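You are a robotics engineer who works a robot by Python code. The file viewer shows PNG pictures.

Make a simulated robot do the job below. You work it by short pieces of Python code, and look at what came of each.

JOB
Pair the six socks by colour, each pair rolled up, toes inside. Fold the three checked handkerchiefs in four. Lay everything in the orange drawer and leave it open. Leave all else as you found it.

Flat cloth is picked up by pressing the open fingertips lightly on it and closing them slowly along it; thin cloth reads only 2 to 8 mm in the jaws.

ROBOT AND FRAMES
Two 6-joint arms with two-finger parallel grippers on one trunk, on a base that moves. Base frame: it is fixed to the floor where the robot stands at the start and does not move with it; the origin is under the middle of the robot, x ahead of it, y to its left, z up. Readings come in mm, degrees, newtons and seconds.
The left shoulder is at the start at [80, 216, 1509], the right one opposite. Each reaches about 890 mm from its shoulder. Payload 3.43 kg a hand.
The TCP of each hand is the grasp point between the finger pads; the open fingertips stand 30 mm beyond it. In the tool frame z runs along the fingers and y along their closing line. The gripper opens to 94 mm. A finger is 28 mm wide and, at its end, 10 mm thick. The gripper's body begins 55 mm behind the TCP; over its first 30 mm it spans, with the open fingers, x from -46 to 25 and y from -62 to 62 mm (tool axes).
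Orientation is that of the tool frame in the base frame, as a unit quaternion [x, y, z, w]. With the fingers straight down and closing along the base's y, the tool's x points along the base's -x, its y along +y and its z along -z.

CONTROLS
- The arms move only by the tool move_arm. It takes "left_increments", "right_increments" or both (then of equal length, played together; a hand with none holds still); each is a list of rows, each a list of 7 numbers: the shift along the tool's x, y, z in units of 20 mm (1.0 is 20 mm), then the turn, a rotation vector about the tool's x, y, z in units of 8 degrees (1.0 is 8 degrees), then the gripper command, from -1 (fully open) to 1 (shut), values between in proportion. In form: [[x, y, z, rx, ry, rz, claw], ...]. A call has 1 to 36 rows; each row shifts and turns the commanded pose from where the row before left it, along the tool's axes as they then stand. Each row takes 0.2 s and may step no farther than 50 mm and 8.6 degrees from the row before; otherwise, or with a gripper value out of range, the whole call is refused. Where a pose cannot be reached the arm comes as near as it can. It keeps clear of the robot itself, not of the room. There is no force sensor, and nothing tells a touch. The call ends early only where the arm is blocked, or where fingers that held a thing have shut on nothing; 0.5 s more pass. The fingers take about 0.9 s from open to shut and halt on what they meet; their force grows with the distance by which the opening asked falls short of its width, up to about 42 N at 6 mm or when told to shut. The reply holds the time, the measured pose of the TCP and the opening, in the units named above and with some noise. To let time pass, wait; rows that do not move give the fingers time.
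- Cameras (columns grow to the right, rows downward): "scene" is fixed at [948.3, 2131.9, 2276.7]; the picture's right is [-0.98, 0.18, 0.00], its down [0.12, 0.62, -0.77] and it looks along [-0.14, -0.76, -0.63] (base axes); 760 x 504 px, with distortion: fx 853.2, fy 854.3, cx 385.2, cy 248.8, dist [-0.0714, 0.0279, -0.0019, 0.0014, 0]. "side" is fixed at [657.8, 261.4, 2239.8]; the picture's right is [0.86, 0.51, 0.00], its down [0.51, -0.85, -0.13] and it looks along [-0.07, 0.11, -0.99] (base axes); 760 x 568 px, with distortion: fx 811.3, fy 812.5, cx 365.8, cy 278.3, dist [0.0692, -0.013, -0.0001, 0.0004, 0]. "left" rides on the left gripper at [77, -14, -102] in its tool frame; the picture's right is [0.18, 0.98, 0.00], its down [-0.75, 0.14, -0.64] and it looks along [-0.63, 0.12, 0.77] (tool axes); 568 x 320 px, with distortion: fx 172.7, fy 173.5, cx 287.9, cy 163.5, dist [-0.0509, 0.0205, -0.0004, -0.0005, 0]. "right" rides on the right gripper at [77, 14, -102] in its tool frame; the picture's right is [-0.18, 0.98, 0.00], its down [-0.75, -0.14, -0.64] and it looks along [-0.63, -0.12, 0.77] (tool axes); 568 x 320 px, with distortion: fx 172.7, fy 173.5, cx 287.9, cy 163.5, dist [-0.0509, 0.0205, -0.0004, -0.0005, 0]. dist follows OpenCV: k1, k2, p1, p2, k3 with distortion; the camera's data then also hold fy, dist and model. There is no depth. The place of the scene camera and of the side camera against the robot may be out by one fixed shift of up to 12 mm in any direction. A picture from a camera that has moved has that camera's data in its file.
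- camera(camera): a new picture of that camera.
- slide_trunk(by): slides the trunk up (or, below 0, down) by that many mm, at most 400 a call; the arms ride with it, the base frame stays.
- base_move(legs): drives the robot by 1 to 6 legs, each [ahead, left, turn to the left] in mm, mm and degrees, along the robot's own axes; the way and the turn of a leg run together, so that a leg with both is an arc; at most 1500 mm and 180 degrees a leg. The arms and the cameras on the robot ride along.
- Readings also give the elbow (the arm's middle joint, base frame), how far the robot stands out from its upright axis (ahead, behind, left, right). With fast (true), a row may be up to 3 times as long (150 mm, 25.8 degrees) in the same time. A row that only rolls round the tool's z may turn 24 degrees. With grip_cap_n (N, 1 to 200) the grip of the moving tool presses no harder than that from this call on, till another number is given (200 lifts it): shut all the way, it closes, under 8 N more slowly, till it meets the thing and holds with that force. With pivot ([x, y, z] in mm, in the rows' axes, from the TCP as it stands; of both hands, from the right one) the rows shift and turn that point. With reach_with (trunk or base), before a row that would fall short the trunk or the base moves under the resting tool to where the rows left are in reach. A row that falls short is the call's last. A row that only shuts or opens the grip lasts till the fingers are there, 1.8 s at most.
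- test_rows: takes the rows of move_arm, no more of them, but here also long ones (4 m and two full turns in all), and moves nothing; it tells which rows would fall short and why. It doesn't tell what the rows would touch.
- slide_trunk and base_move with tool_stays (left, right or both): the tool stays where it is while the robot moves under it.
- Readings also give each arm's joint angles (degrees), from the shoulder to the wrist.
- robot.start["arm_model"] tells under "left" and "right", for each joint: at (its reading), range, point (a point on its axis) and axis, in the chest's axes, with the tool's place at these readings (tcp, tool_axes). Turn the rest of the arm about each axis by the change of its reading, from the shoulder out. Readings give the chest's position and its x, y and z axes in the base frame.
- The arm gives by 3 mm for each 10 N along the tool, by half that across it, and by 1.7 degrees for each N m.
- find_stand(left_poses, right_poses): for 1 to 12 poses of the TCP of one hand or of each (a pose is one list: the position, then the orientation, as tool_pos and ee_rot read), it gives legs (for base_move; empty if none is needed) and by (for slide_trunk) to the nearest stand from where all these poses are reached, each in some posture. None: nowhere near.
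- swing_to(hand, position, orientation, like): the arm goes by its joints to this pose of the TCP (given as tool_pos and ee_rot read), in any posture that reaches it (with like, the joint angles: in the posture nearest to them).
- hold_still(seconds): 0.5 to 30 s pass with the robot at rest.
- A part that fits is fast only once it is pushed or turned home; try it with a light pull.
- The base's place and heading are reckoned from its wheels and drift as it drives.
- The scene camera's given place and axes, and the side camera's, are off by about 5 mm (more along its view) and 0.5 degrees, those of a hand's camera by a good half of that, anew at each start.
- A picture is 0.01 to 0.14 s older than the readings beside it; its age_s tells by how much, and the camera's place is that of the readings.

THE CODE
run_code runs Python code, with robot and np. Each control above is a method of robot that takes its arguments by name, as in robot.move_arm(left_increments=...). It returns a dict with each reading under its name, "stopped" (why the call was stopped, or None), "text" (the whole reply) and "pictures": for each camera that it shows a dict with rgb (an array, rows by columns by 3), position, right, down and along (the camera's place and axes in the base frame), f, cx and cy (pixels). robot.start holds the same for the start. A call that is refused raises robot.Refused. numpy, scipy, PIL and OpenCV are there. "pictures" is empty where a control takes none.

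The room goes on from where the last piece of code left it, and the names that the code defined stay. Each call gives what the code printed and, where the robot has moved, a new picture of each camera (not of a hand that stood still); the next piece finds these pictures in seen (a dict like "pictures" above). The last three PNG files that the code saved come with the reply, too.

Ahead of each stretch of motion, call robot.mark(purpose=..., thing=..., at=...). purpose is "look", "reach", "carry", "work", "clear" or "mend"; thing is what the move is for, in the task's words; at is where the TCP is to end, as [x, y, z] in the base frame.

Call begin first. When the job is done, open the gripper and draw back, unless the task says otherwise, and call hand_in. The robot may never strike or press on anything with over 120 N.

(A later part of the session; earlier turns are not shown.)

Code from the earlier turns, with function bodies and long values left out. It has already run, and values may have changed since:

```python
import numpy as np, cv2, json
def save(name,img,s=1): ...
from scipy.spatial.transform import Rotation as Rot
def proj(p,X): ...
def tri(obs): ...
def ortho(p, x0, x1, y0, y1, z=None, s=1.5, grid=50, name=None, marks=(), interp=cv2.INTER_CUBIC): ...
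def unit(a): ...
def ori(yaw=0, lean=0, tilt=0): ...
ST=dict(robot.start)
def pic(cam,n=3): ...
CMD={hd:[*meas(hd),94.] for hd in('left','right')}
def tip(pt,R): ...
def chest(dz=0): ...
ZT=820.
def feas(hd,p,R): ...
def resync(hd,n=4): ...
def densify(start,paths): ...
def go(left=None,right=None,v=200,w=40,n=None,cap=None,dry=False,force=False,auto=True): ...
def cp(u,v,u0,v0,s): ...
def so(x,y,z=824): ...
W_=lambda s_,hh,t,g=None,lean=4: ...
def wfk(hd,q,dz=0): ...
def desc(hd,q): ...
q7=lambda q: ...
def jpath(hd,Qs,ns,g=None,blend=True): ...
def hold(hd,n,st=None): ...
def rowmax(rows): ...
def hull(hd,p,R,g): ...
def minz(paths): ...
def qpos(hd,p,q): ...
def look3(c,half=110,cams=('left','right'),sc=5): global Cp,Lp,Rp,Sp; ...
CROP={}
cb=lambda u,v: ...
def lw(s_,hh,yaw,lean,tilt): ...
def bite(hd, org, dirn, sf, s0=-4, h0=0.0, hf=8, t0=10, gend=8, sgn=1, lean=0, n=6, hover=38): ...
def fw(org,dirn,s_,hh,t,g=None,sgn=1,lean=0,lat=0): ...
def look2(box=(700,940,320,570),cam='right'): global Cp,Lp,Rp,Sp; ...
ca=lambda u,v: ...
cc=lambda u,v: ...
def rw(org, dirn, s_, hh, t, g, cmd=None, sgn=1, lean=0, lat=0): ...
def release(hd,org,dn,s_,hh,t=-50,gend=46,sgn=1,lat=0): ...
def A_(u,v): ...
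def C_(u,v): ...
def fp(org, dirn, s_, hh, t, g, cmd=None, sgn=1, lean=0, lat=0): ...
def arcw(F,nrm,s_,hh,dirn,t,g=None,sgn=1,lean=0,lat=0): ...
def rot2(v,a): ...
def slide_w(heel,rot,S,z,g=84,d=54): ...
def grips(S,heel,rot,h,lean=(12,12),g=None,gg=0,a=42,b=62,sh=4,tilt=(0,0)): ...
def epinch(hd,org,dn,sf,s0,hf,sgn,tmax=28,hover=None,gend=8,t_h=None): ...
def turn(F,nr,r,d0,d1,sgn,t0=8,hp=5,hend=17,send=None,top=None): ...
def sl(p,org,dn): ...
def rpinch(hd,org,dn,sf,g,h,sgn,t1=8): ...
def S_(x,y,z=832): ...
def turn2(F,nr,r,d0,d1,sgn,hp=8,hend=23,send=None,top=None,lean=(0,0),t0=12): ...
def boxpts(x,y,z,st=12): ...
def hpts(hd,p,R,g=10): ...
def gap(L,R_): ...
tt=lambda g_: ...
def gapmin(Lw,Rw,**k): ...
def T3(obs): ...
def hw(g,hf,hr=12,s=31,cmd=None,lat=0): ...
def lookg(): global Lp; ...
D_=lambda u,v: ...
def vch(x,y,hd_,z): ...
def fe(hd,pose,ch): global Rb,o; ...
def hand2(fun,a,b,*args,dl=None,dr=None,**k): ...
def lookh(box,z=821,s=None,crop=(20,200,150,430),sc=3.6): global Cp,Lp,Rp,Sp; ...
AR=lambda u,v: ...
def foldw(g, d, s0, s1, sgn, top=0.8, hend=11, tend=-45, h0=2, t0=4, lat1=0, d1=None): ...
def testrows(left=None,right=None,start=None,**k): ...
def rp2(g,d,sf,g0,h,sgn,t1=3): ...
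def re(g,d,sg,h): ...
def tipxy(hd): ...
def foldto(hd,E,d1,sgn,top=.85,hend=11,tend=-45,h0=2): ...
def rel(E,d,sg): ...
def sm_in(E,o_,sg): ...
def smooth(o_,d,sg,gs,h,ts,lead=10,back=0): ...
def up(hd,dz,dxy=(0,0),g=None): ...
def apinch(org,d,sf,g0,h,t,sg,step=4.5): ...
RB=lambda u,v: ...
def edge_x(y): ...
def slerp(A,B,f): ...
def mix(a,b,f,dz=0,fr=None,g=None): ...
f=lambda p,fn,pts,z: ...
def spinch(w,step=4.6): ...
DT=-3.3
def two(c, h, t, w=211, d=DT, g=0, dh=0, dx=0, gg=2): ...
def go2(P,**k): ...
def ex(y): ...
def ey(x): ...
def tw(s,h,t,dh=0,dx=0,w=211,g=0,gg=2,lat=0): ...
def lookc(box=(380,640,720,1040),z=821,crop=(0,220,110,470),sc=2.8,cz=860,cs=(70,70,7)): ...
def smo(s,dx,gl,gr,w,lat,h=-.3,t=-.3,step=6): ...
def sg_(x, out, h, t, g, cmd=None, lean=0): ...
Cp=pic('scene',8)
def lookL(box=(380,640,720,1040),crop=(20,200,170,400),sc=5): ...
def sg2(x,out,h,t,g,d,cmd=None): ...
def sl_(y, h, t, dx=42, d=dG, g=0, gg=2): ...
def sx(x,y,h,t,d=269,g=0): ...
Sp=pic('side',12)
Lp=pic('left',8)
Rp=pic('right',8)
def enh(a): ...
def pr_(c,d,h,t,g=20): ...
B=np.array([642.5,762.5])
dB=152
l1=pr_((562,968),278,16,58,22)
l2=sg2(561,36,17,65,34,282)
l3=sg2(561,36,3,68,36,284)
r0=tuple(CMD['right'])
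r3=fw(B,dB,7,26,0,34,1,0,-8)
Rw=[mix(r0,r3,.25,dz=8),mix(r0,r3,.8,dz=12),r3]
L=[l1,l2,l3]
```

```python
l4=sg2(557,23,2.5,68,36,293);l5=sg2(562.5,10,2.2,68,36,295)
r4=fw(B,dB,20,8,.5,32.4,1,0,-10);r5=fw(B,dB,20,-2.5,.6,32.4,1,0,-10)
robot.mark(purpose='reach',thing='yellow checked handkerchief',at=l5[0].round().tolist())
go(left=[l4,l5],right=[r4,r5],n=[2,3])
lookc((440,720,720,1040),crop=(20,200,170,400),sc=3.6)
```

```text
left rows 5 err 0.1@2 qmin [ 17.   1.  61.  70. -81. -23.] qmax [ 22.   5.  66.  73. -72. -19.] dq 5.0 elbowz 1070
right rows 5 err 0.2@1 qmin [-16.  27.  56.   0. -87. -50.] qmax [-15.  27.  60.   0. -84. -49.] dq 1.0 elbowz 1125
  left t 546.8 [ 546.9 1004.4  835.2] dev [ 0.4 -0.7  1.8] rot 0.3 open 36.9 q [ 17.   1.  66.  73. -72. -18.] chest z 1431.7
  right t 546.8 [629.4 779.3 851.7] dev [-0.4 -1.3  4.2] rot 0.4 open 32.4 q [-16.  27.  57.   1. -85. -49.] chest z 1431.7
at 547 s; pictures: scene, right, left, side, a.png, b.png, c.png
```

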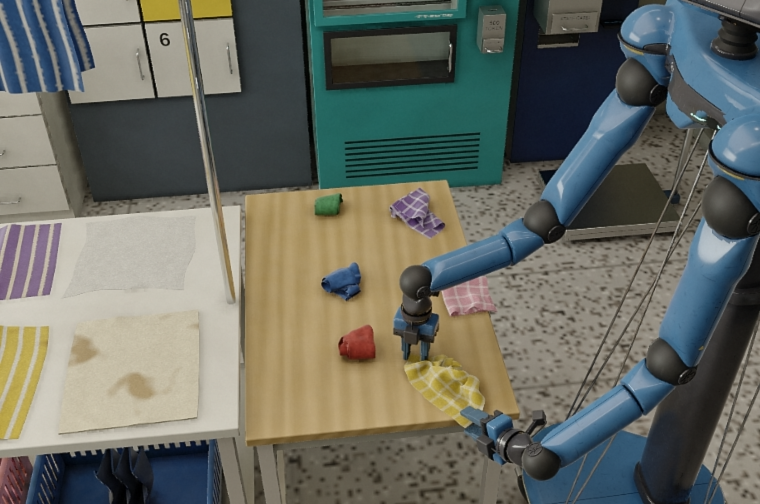

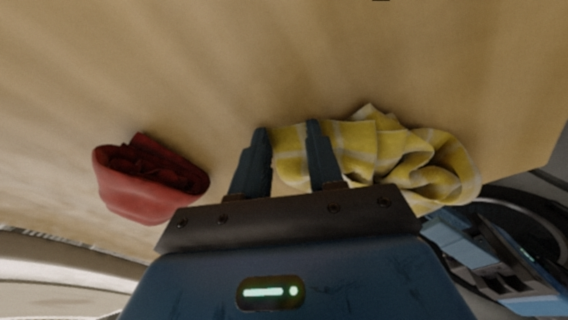

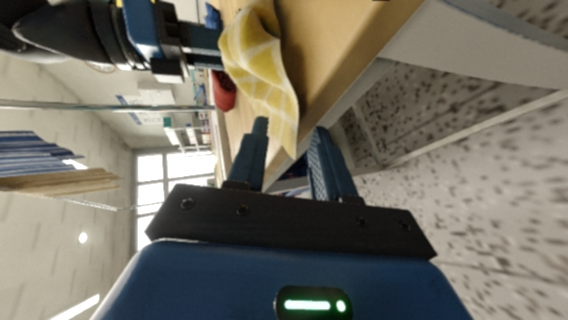

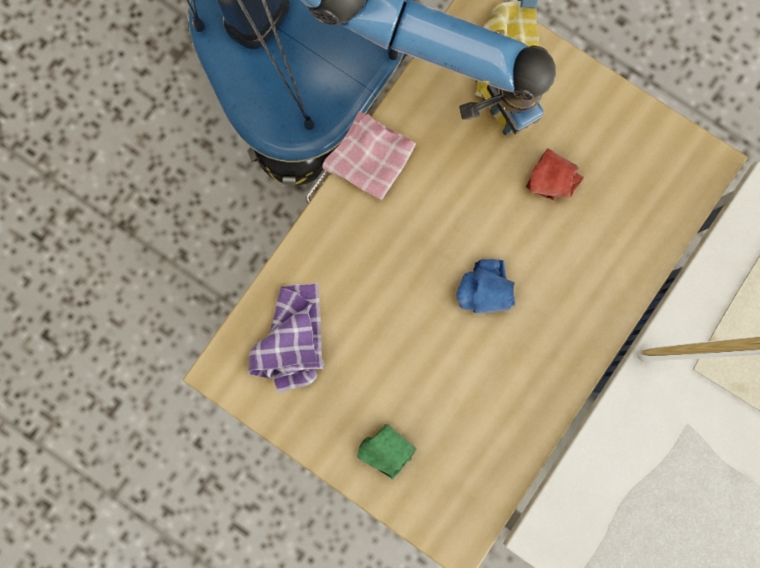

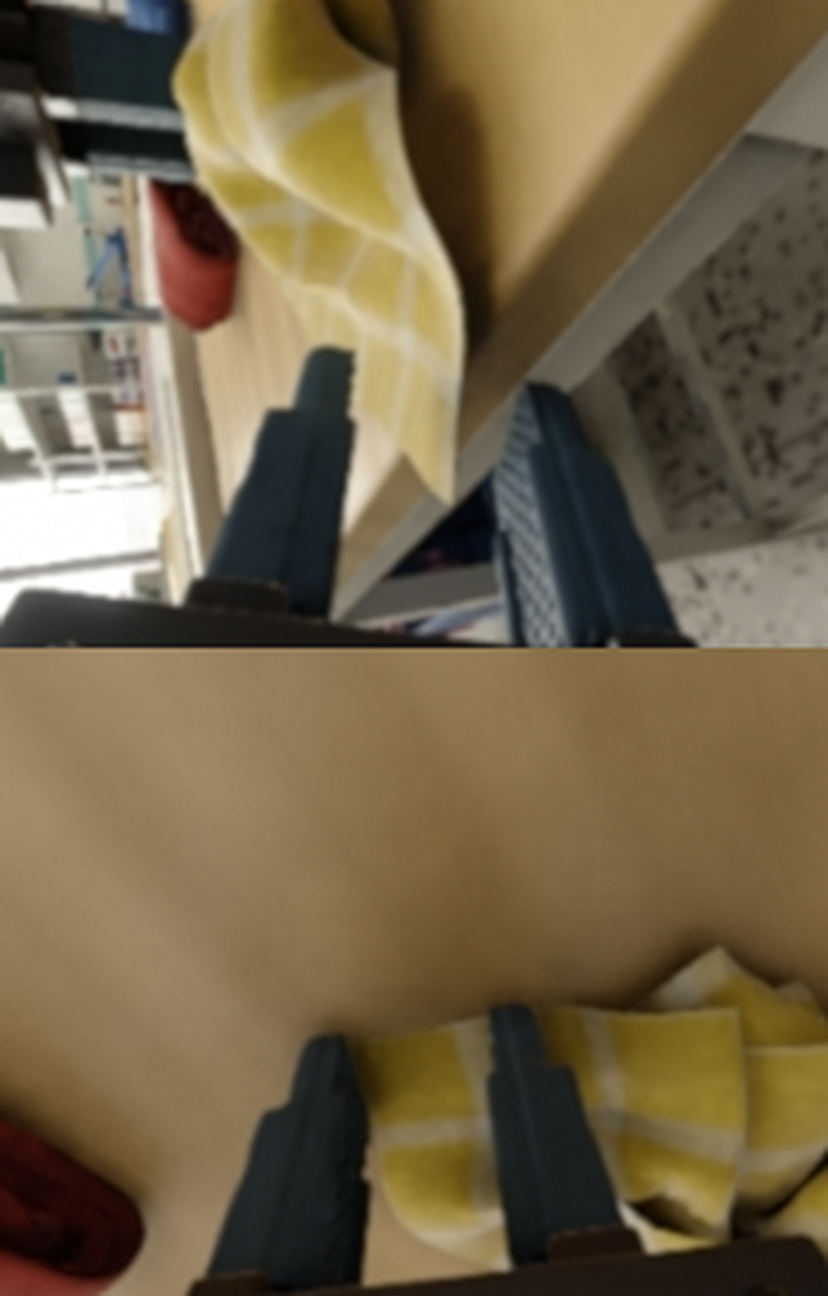

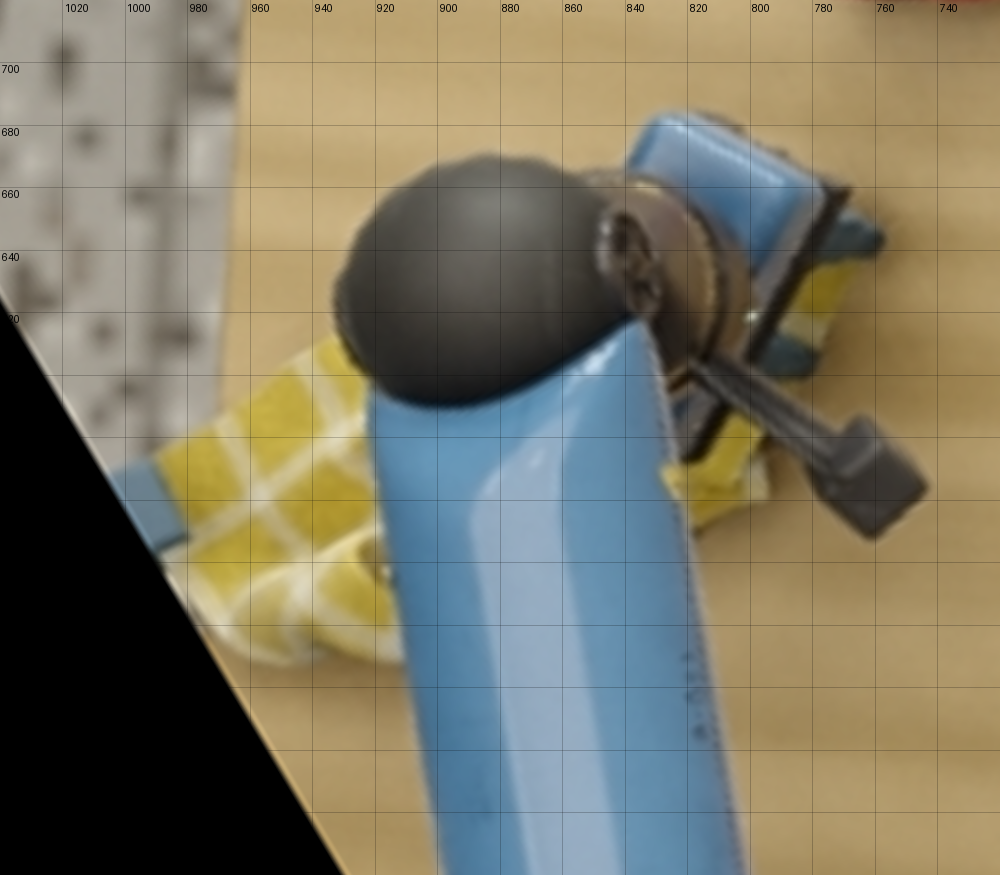

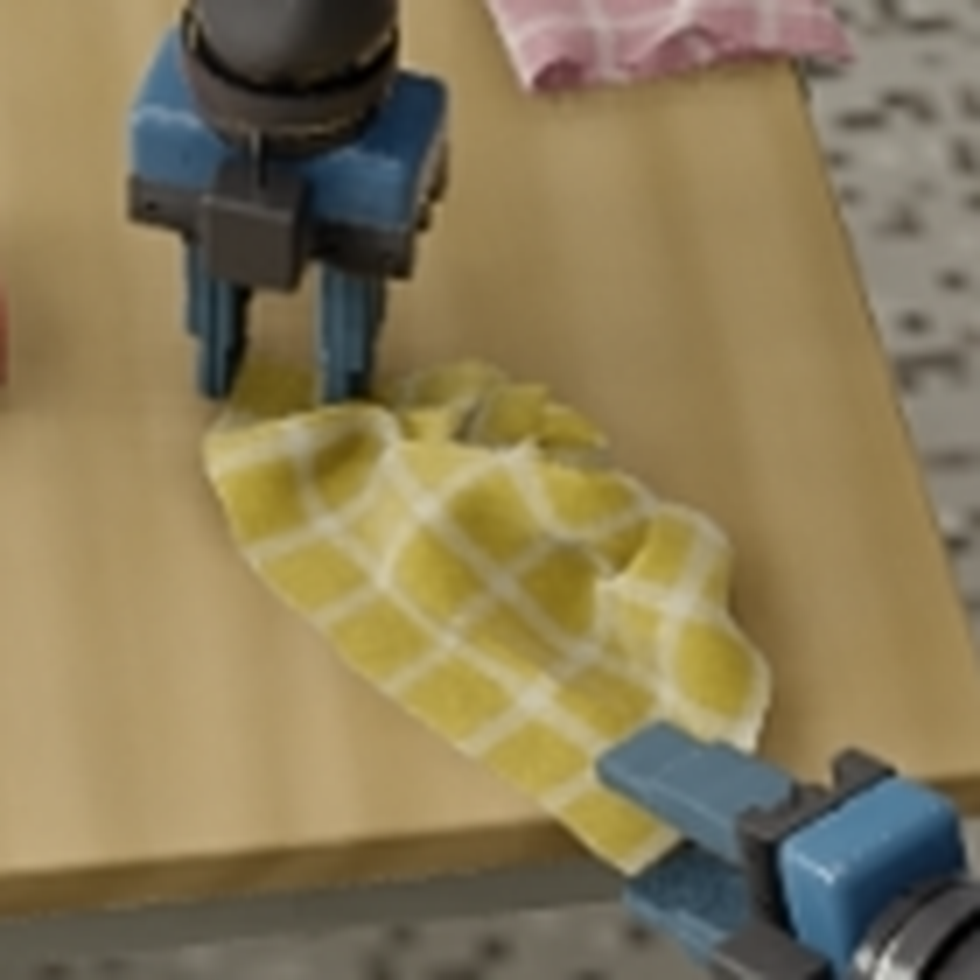

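```python
pl,Rl,_=CMD['left'];pr,Rr,_=CMD['right']
robot.mark(purpose='work',thing='yellow checked handkerchief',at=np.round(pr).tolist())
go(left=[(pl,Rl,g) for g in(26,14,0,0)],right=[(pr,Rr,g) for g in(26,19,11,0)],n=[1,1,1,1],auto=False)
lookc((440,720,720,1040),crop=(20,200,170,400),sc=3.6)
```

```text
left rows 4 err 0.0@0 qmin [ 17.   1.  65.  73. -72. -19.] qmax [ 17.   1.  65.  73. -72. -19.] dq 0.0 elbowz 1070
right rows 4 err 0.1@0 qmin [-16.  27.  56.   0. -84. -49.] qmax [-16.  27.  56.   0. -84. -49.] dq 0.0 elbowz 1127
  left t 553.6 [ 546.8 1004.8  835.3] dev [ 0.3 -0.3  1.9] rot 0.3 open 1.6 q [ 17.   1.  66.  73. -72. -18.] chest z 1431.6
  right t 553.6 [629.7 779.8 851.8] dev [-0.1 -0.8  4.3] rot 0.2 open 1.6 q [-16.  27.  57.   0. -84. -49.] chest z 1431.6
at 554 s; pictures: scene, right, left, side, a.png, b.png, c.png
```

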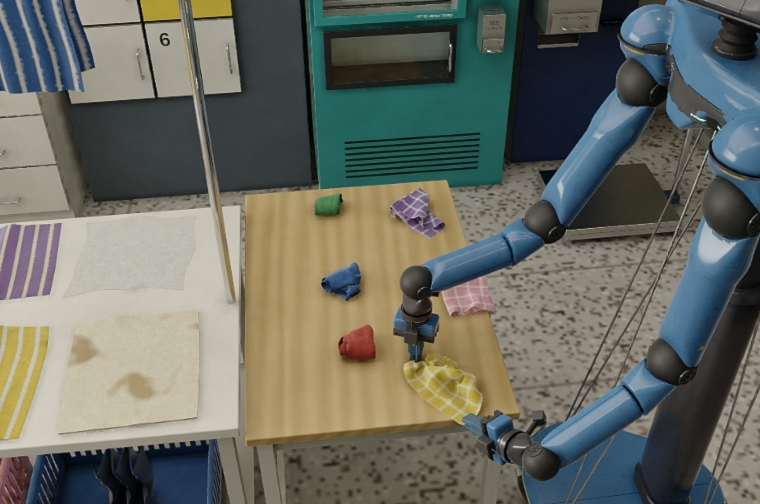

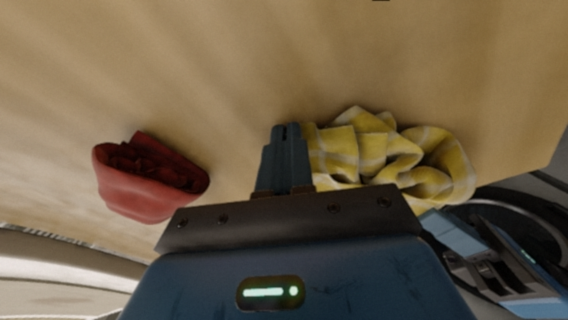

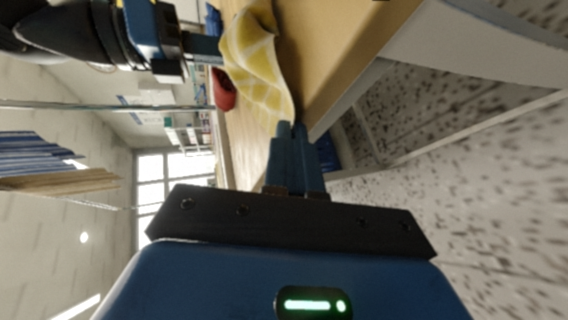

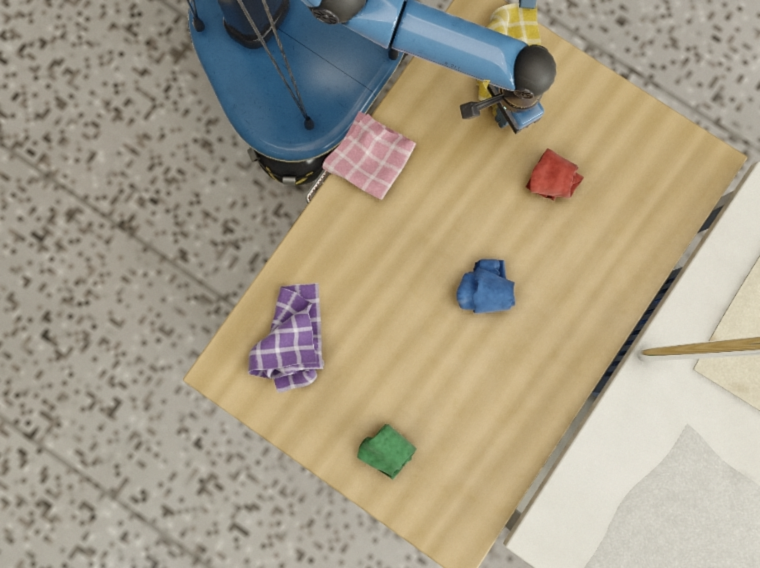

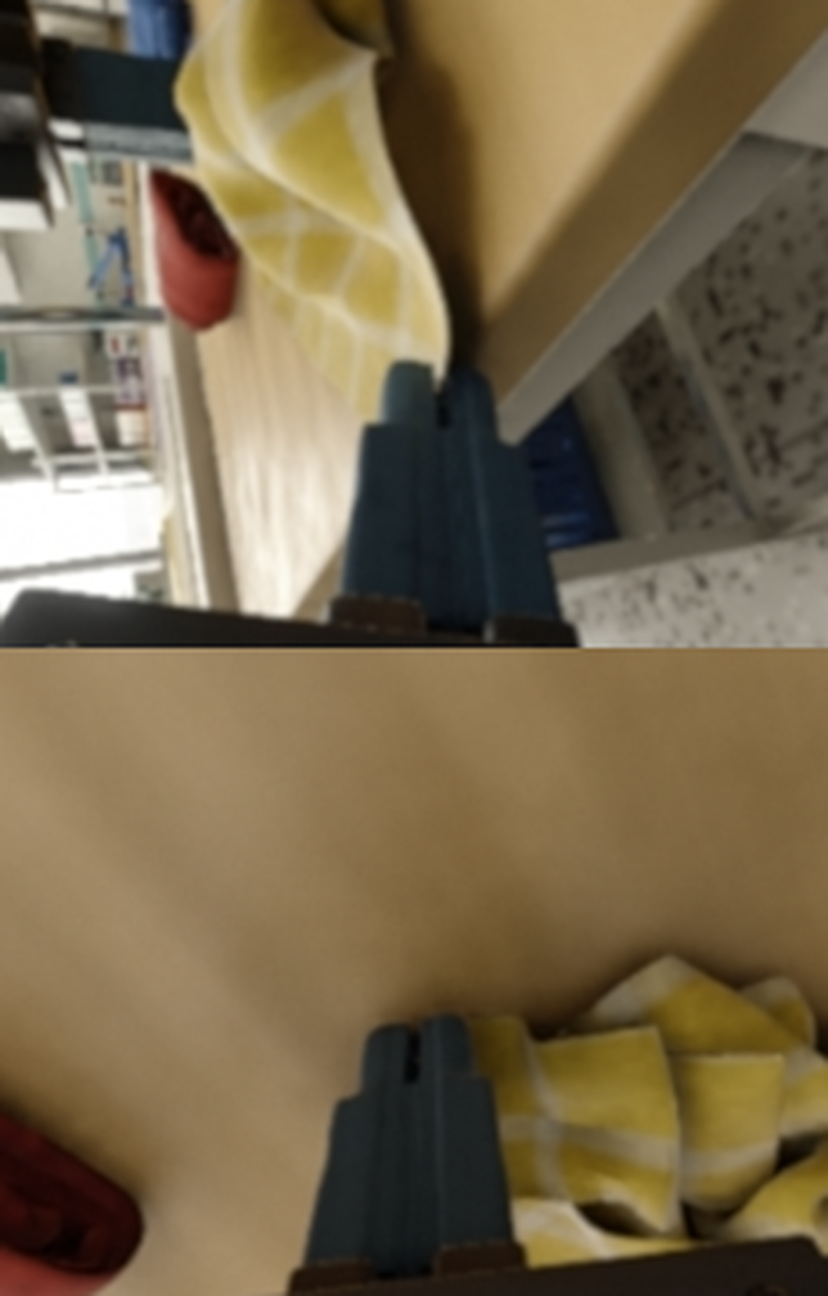

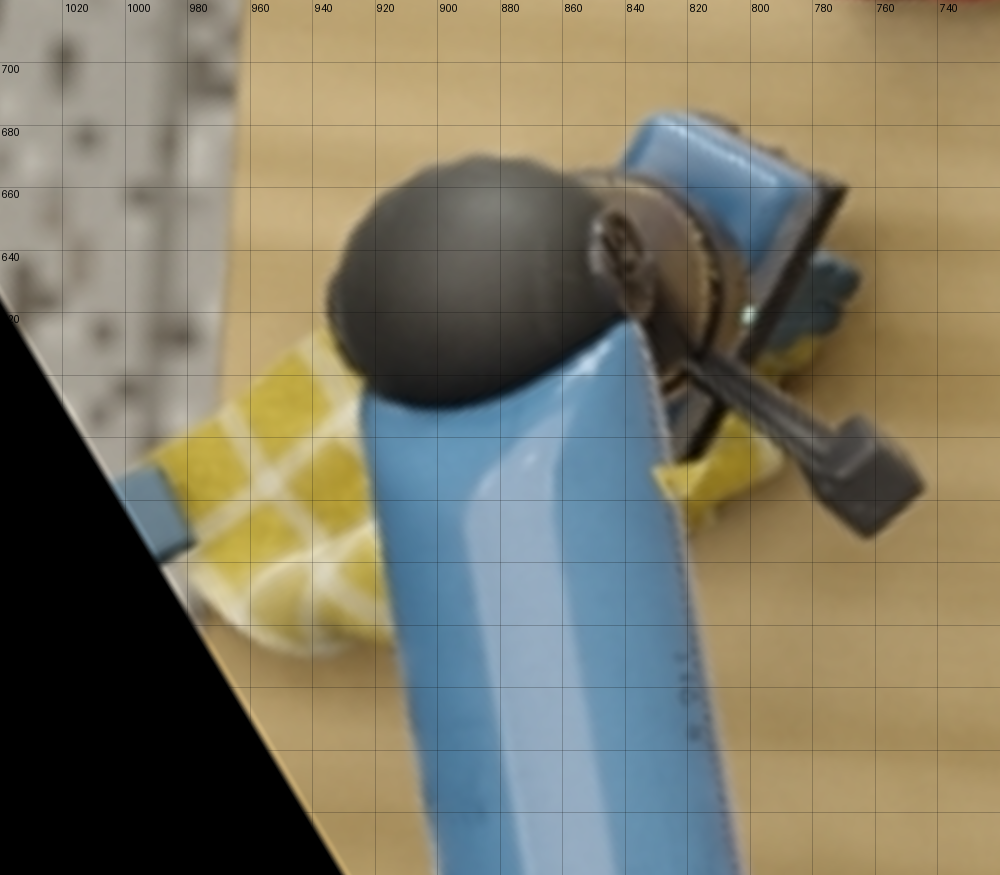

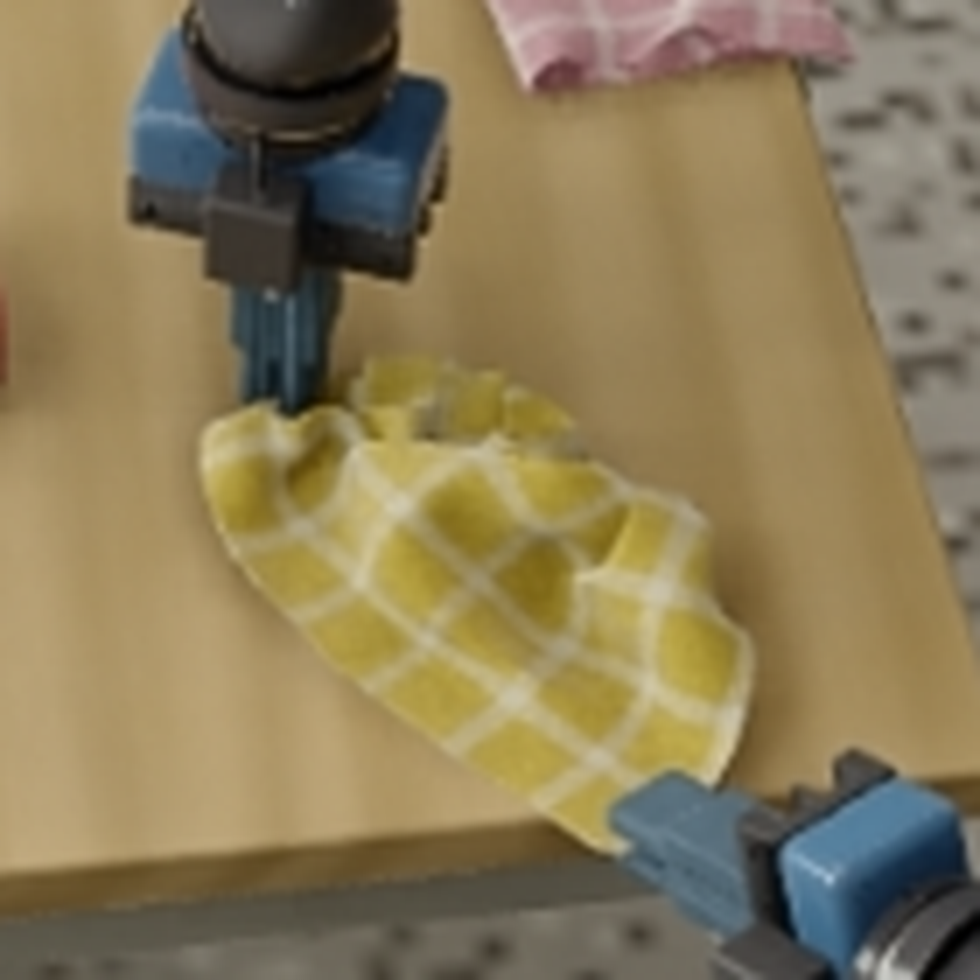

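```python
def TP(s,u): return np.array([438.5,978])+s*unit(DT)+u*unit(DT-90)
def LY(s,u,h,t=68,d=262,roll=0,g=0):
    R=ori(d+90,0,-t)@Rot.from_euler('z',roll,degrees=True).as_matrix();xy=TP(s,u);return (tip([xy[0],xy[1],ZT+h],R),R,g)
def RY(s,u,h,t=0,g=0,lean=0):
    w=fw(TP(s,u),DT,0,h,t,2,-1,lean);return (w[0],w[1],g)
print(np.round(LY(100,0,100,roll=45)[1],2))
o,Rb=chest()
for s,h in[(230,280),(180,260),(120,220),(40,170),(-20,130),(-50,110),(0,100),(60,60),(105,15),(105,2)]:
    print(s,h,'L',[feas('left',*LY(s,-7,h,68,262,r)[:2]) for r in(0,)],'R',[(t,feas('right',*RY(s,243,h,t)[:2])[:2]) for t in(-25,0,30)])
```

```text
[[-0.7  0.7 -0.1]
 [ 0.4  0.2 -0.9]
 [-0.7 -0.7 -0.4]]
230 280 L [([12, 34, 69, 71, -111, 6], np.float64(0.0), 1152)] R [(-25, ([-7, 54, 57, 5, -115, -80], np.float64(102.9))), (0, ([-9, 38, 91, 0, -115, -81], np.float64(70.8))), (30, ([-12, 20, 115, -6, -106, -81], np.float64(0.1)))]
180 260 L [([14, 25, 81, 72, -113, 8], np.float64(0.0), 1119)] R [(-25, ([-8, 44, 75, 6, -115, -78], np.float64(142.4))), (0, ([-10, 30, 103, 0, -115, -80], np.float64(88.2))), (30, ([-13, 12, 124, -7, -106, -80], np.float64(0.0)))]
120 220 L [([15, 14, 89, 72, -114, 5], np.float64(0.0), 1090)] R [(-25, ([-9, 32, 90, 7, -115, -76], np.float64(158.2))), (0, ([-11, 19, 113, 0, -115, -78], np.float64(82.7))), (30, ([-16, -1, 130, -8, -101, -77], np.float64(0.1)))]
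40 170 L [([19, 2, 96, 69, -115, -1], np.float64(0.8), 1071)] R [(-25, ([-11, 18, 104, 8, -115, -73], np.float64(153.8))), (0, ([-14, 3, 123, 0, -115, -75], np.float64(54.8))), (30, ([-22, -17, 136, -11, -90, -71], np.float64(0.3)))]
-20 130 L [([23, -7, 98, 66, -115, -10], np.float64(5.1), 1068)] R [(-25, ([-12, 6, 110, 8, -115, -72], np.float64(126.6))), (0, ([-17, -9, 127, 0, -115, -72], np.float64(15.9))), (30, ([-30, -29, 136, -15, -81, -61], np.float64(0.0)))]
-50 110 L [([25, -11, 98, 64, -115, -15], np.float64(7.7), 1069)] R [(-25, ([-14, 1, 112, 9, -115, -71], np.float64(107.5))), (0, ([-19, -14, 128, 0, -114, -70], np.float64(0.1))), (30, ([-35, -34, 135, -17, -76, -54], np.float64(0.0)))]
0 100 L [([21, -3, 89, 64, -112, -15], np.float64(0.0), 1068)] R [(-25, ([-12, 7, 101, 7, -115, -74], np.float64(88.3))), (0, ([-16, -7, 120, 0, -113, -73], np.float64(0.0))), (30, ([-26, -27, 129, -13, -76, -63], np.float64(0.3)))]
60 60 L [([18, 8, 69, 62, -105, -22], np.float64(0.3), 1078)] R [(-25, ([-10, 16, 81, 5, -115, -77], np.float64(31.6))), (0, ([-13, 0, 104, 0, -105, -76], np.float64(0.0))), (30, ([-20, -18, 116, -11, -70, -68], np.float64(0.0)))]
105 15 L [([16, 22, 39, 60, -96, -35], np.float64(0.0), 1110)] R [(-25, ([-9, 25, 59, 4, -109, -80], np.float64(0.2))), (0, ([-12, 7, 88, 0, -95, -78], np.float64(0.0))), (30, ([-17, -11, 102, -10, -63, -70], np.float64(0.0)))]
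105 2 L [([16, 25, 30, 60, -94, -39], np.float64(0.2), 1120)] R [(-25, ([-9, 26, 55, 4, -106, -80], np.float64(0.2))), (0, ([-12, 7, 86, 0, -93, -78], np.float64(0.0))), (30, ([-17, -11, 99, -10, -60, -70], np.float64(0.0)))]
at 554 s; pictures: none, as the robot has not moved
```

```python
P=[(LY(124,-11,14,68,294,0),up('right',14,(0,-2),0)),
   (LY(160,-9,130,68,280,20),(RY(203,214,130,14)[0],slerp(CMD['right'][1],RY(203,214,130,14)[1],.7),0)),
   (LY(200,-7,280,68,268,40),RY(200,233,280,33))]
tp=lambda w:w[0]+30*w[1][:,2]
print([round(np.linalg.norm(tp(a)-tp(b))) for a,b in P])
print(gapmin([p[0] for p in P],[p[1] for p in P],n=[2,4,6]))
robot.mark(purpose='work',thing='yellow checked handkerchief',at=P[-1][0][0].round().tolist())
go2(P,n=[2,4,6])
def lookhang(c=(630,850,960),cs=(110,110,4.5),box=(380,800,640,1060)):
    lookh(box,crop=(0,320,60,510),sc=2)
    u,v=proj(Cp,np.array(c,float)).astype(int);u0=max(u-cs[0],0);v0=max(v-cs[1],0);save('c.png',Cp['rgb'][v0:v+cs[1],u0:u+cs[0]],cs[2]);CROP['c']=(u0,v0,cs[2])
lookhang()
```

```text
[214, 227, 240]
[149. 150. 152. 158. 166. 176. 182. 188. 194. 197. 200. 201.]
left rows 12 err 0.2@11 qmin [  14.    1.   66.   68. -109.  -26.] qmax [ 18.  25.  85.  73. -73. -17.] dq 5.0 elbowz 1070
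right rows 12 err 0.2@1 qmin [ -16.   15.   57.   -8. -108.  -80.] qmax [-14.  27. 122.   0. -85. -49.] dq 9.0 elbowz 1090
STOPPED stopped in row 5 (right hand): the held thing left the tool; the commanded pose is now the measured one {'left': (array([ 577.7, 1005.1,  912.8]), 1.6), 'right': (array([624.9, 761.1, 930.7]), 0.0)}
Traceback (most recent call last):
  File "code240", line 8, in <module>
    go2(P,n=[2,4,6])
    ~~~^^^^^^^^^^^^^
  File "code199", line 6, in go2
    def go2(P,**k): return go(left=[p[0] for p in P],right=[p[1] for p in P],**k)
                           ~~^^^^^^^^^^^^^^^^^^^^^^^^^^^^^^^^^^^^^^^^^^^^^^^^^^^^
  File "code21", line 55, in go
    return play(paths,rows,cap)
  File "code21", line 41, in play
    raise RuntimeError('stopped')
RuntimeError: stopped
at 555 s; pictures: scene, right, left, side
```

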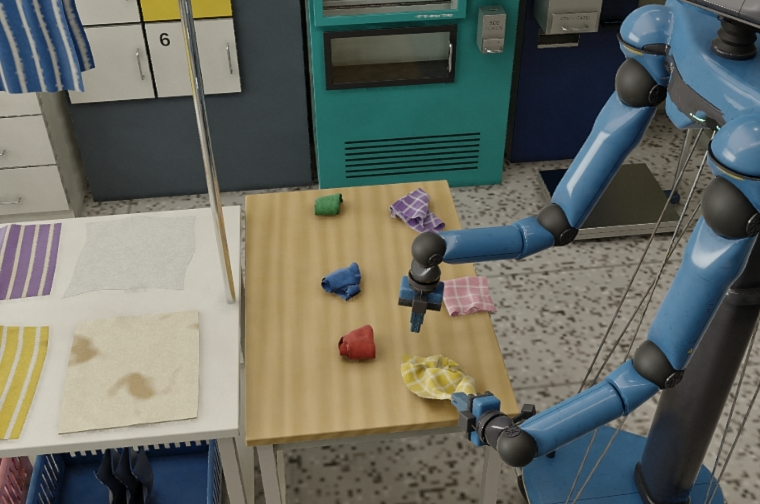

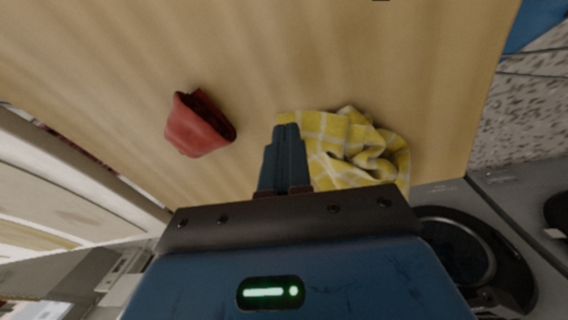

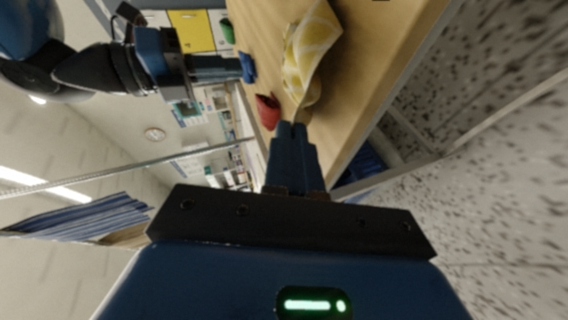

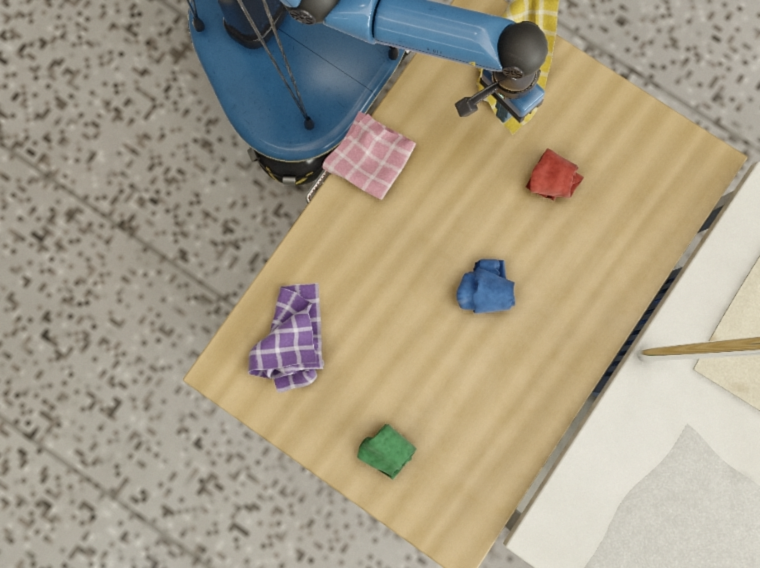

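```python
resync('left');resync('right');CMD['left'][2]=0;CMD['right'][2]=0
print(CMD['left'][0],CMD['right'][0],ST['left_opening'])
tp=lambda w:w[0]+30*w[1][:,2]
lookc((480,720,720,1000),crop=(60,190,220,420),sc=5)
```

```text
[ 577.7 1004.1  912.6] [625.1 762.1 929.2] 1.6
at 555 s; pictures: a.png, b.png, c.png
```

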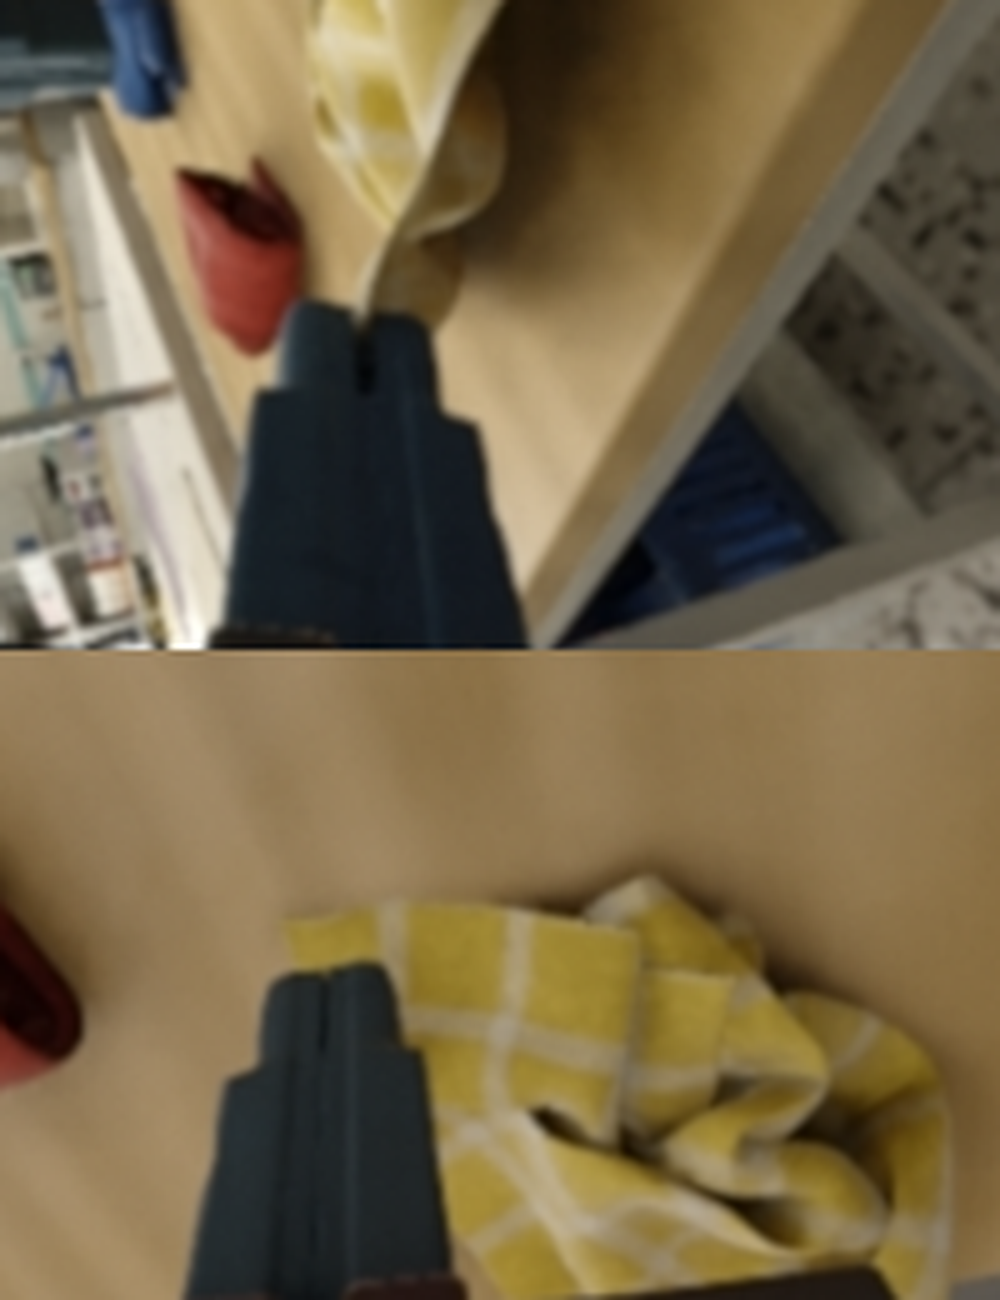

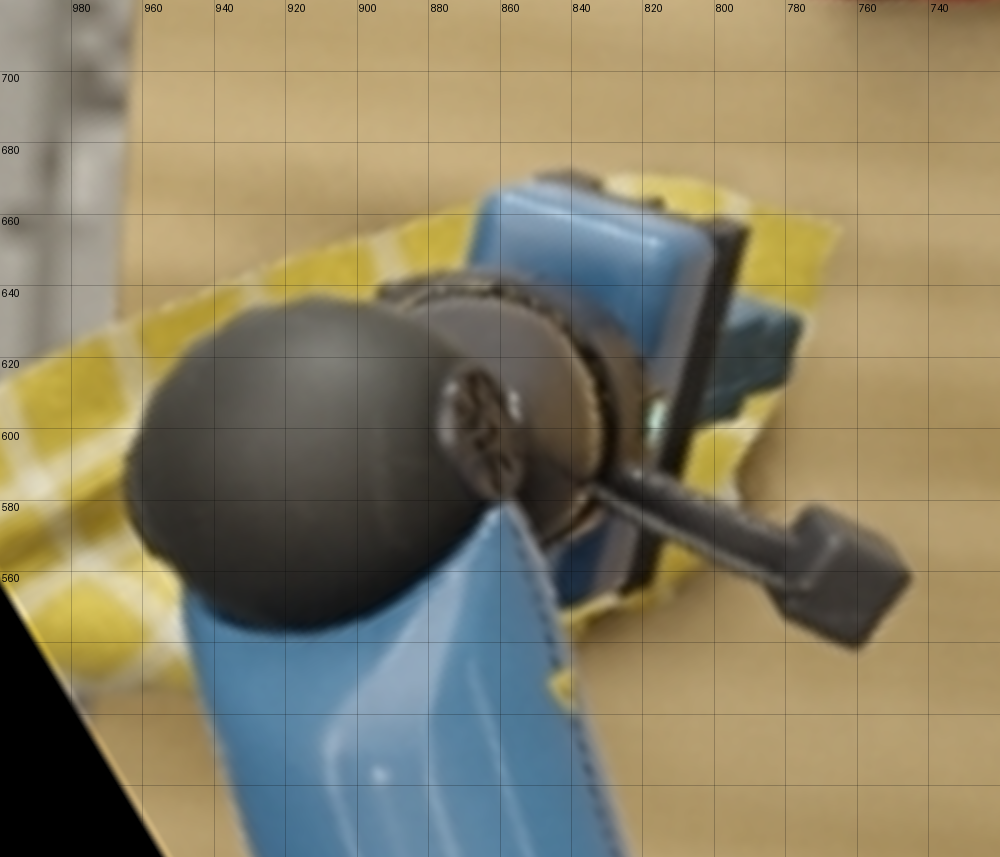

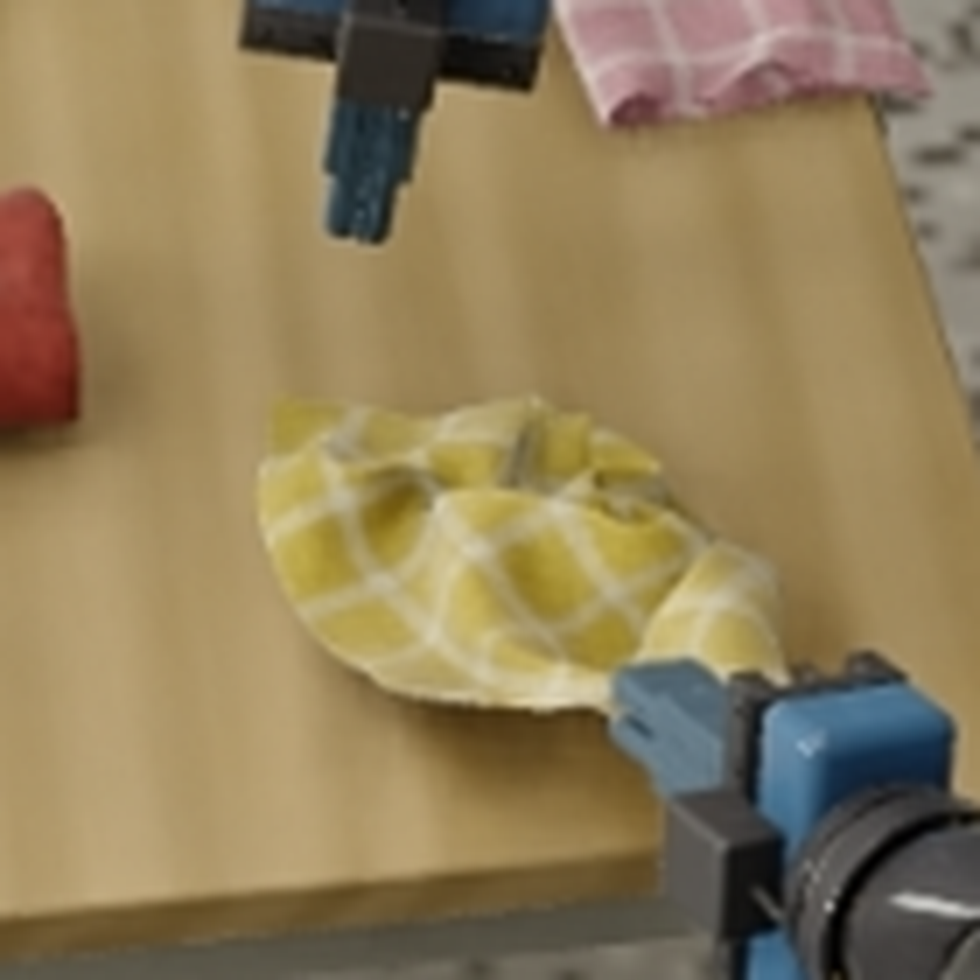

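```python
print(tri([(Rp,AR(284,920)),(Sp,S_(656.5,764.5,821)),(Cp,C_(275,398))]))
print(f(Rp,AR,[(284,920),(392,903),(520,910),(637,928)],822))
print(tri([(Rp,AR(392,903)),(Cp,C_(358,410))]),tri([(Rp,AR(520,910)),(Cp,C_(445,420))]),tri([(Rp,AR(637,928)),(Cp,C_(527,405))]))
print(tri([(Rp,AR(505,1030)),(Cp,C_(420,460))]))
pts=[tri([(Sp,S_(*a,821)),(Cp,C_(*b))]) for a,b in[((656.5,764.5),(275,398)),((665,794),(262,468)),((671,828),(270,535)),((654,895),(365,672)),((642,930),(455,702)),((628,970),(555,708))]]
for p in pts:print(p)
print(tp(CMD['left']))
save('a.png',Rp['rgb'][60:200,240:430],6);CROP['a']=(240,60,6)
```

```text
(array([655.2, 765.9, 820.2]), [np.float64(1.7), np.float64(1.6), np.float64(3.0)])
[[656.3, 765.5], [628.9, 773.3], [600.6, 788.6], [575.8, 805.2]]
(array([627.8, 775.2, 818.5]), [np.float64(2.0), np.float64(2.0)]) (array([599.9, 788.8, 821.8]), [np.float64(0.7), np.float64(0.7)]) (array([575. , 798.8, 834.3]), [np.float64(1.0), np.float64(1.0)])
(array([614.1, 814. , 831.9]), [np.float64(0.6), np.float64(0.6)])
(array([654.4, 765.6, 818.9]), [np.float64(2.2), np.float64(2.2)])
(array([663.8, 795.3, 818.1]), [np.float64(1.2), np.float64(1.2)])
(array([668.8, 828.1, 821.8]), [np.float64(2.2), np.float64(2.2)])
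(array([651.6, 893.7, 824.8]), [np.float64(2.5), np.float64(2.5)])
(array([634.6, 922.8, 839.3]), [np.float64(7.7), np.float64(7.7)])
(array([615.9, 951.1, 863.9]), [np.float64(13.2), np.float64(13.2)])
[585.2 977.3 901.5]
at 555 s; pictures: a.png
```

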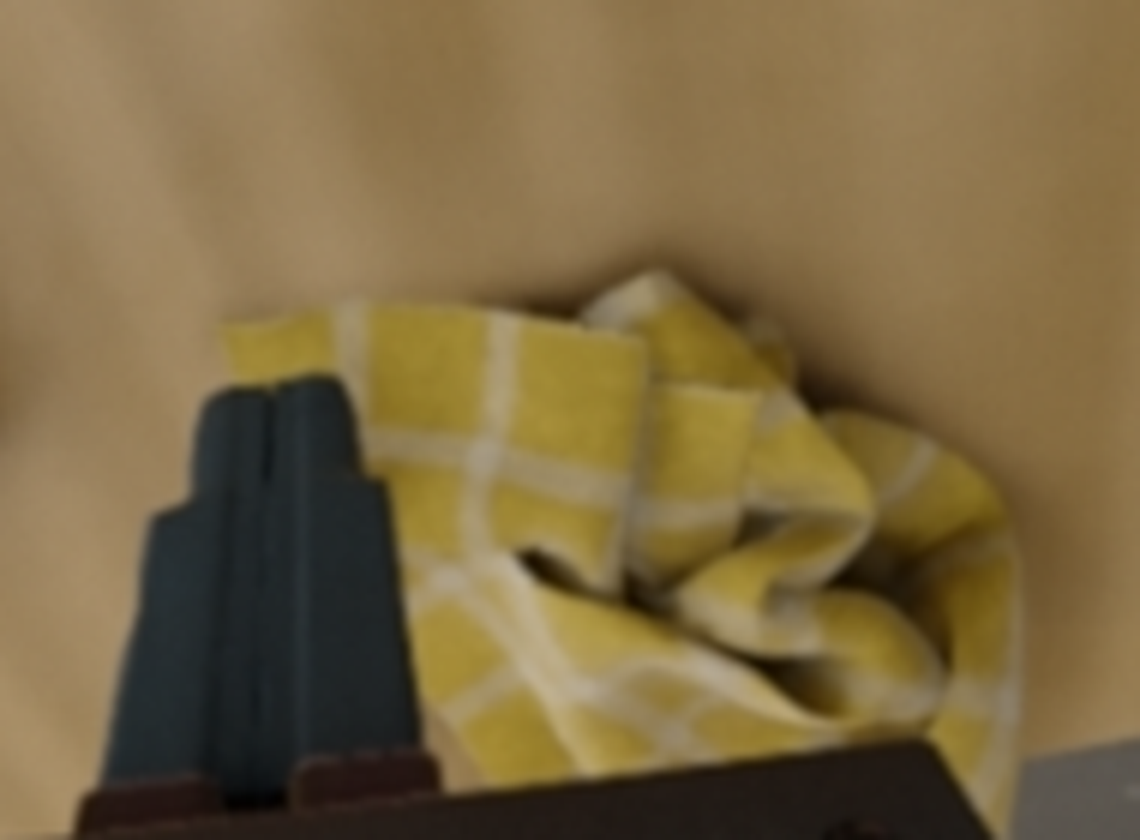

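```python
B=np.array([656.3,765.5]);dB=158
r3=fw(B,dB,28,24,.6,42,1,0,-14);r4=fw(B,dB,28,7,.6,42,1,0,-14);r5=fw(B,dB,28,-2.3,.6,42,1,0,-14)
Rw=[mix(tuple(CMD['right']),r3,.5,g=42),r3,r4,r5]
robot.mark(purpose='mend',thing='yellow checked handkerchief',at=r5[0].round().tolist())
go(right=Rw,n=[2,2,1,2])
Rp0=pic('right',3)
pr,Rr,_=CMD['right']
go(right=[(pr,Rr,g) for g in(34,26,18)],n=[1,1,1],auto=False)
lookc((560,720,720,880),crop=(60,190,220,420),sc=5)
save('a.png',np.vstack([Rp0['rgb'][90:190,230:380],Rp['rgb'][90:190,230:380]]),6)
```

```text
right rows 7 err 0.1@5 qmin [-17.  22.  53.  -2. -95. -59.] qmax [-15.  29.  77.   0. -83. -54.] dq 6.0 elbowz 1109
  right t 557.0 [636.6 788.1 852.4] dev [ 0.7 -0.8  4.7] rot 0.6 open 42.0 q [-16.  29.  54.   1. -84. -55.] chest z 1431.7
right rows 3 err 0.1@0 qmin [-16.  29.  53.   0. -82. -54.] qmax [-16.  29.  53.   0. -82. -54.] dq 0.0 elbowz 1134
  right t 558.9 [637.1 787.8 852.5] dev [ 1.2 -1.1  4.8] rot 0.6 open 17.8 q [-16.  29.  54.   1. -84. -55.] chest z 1431.6
at 559 s; pictures: scene, right, side, b.png, c.png, a.png
```

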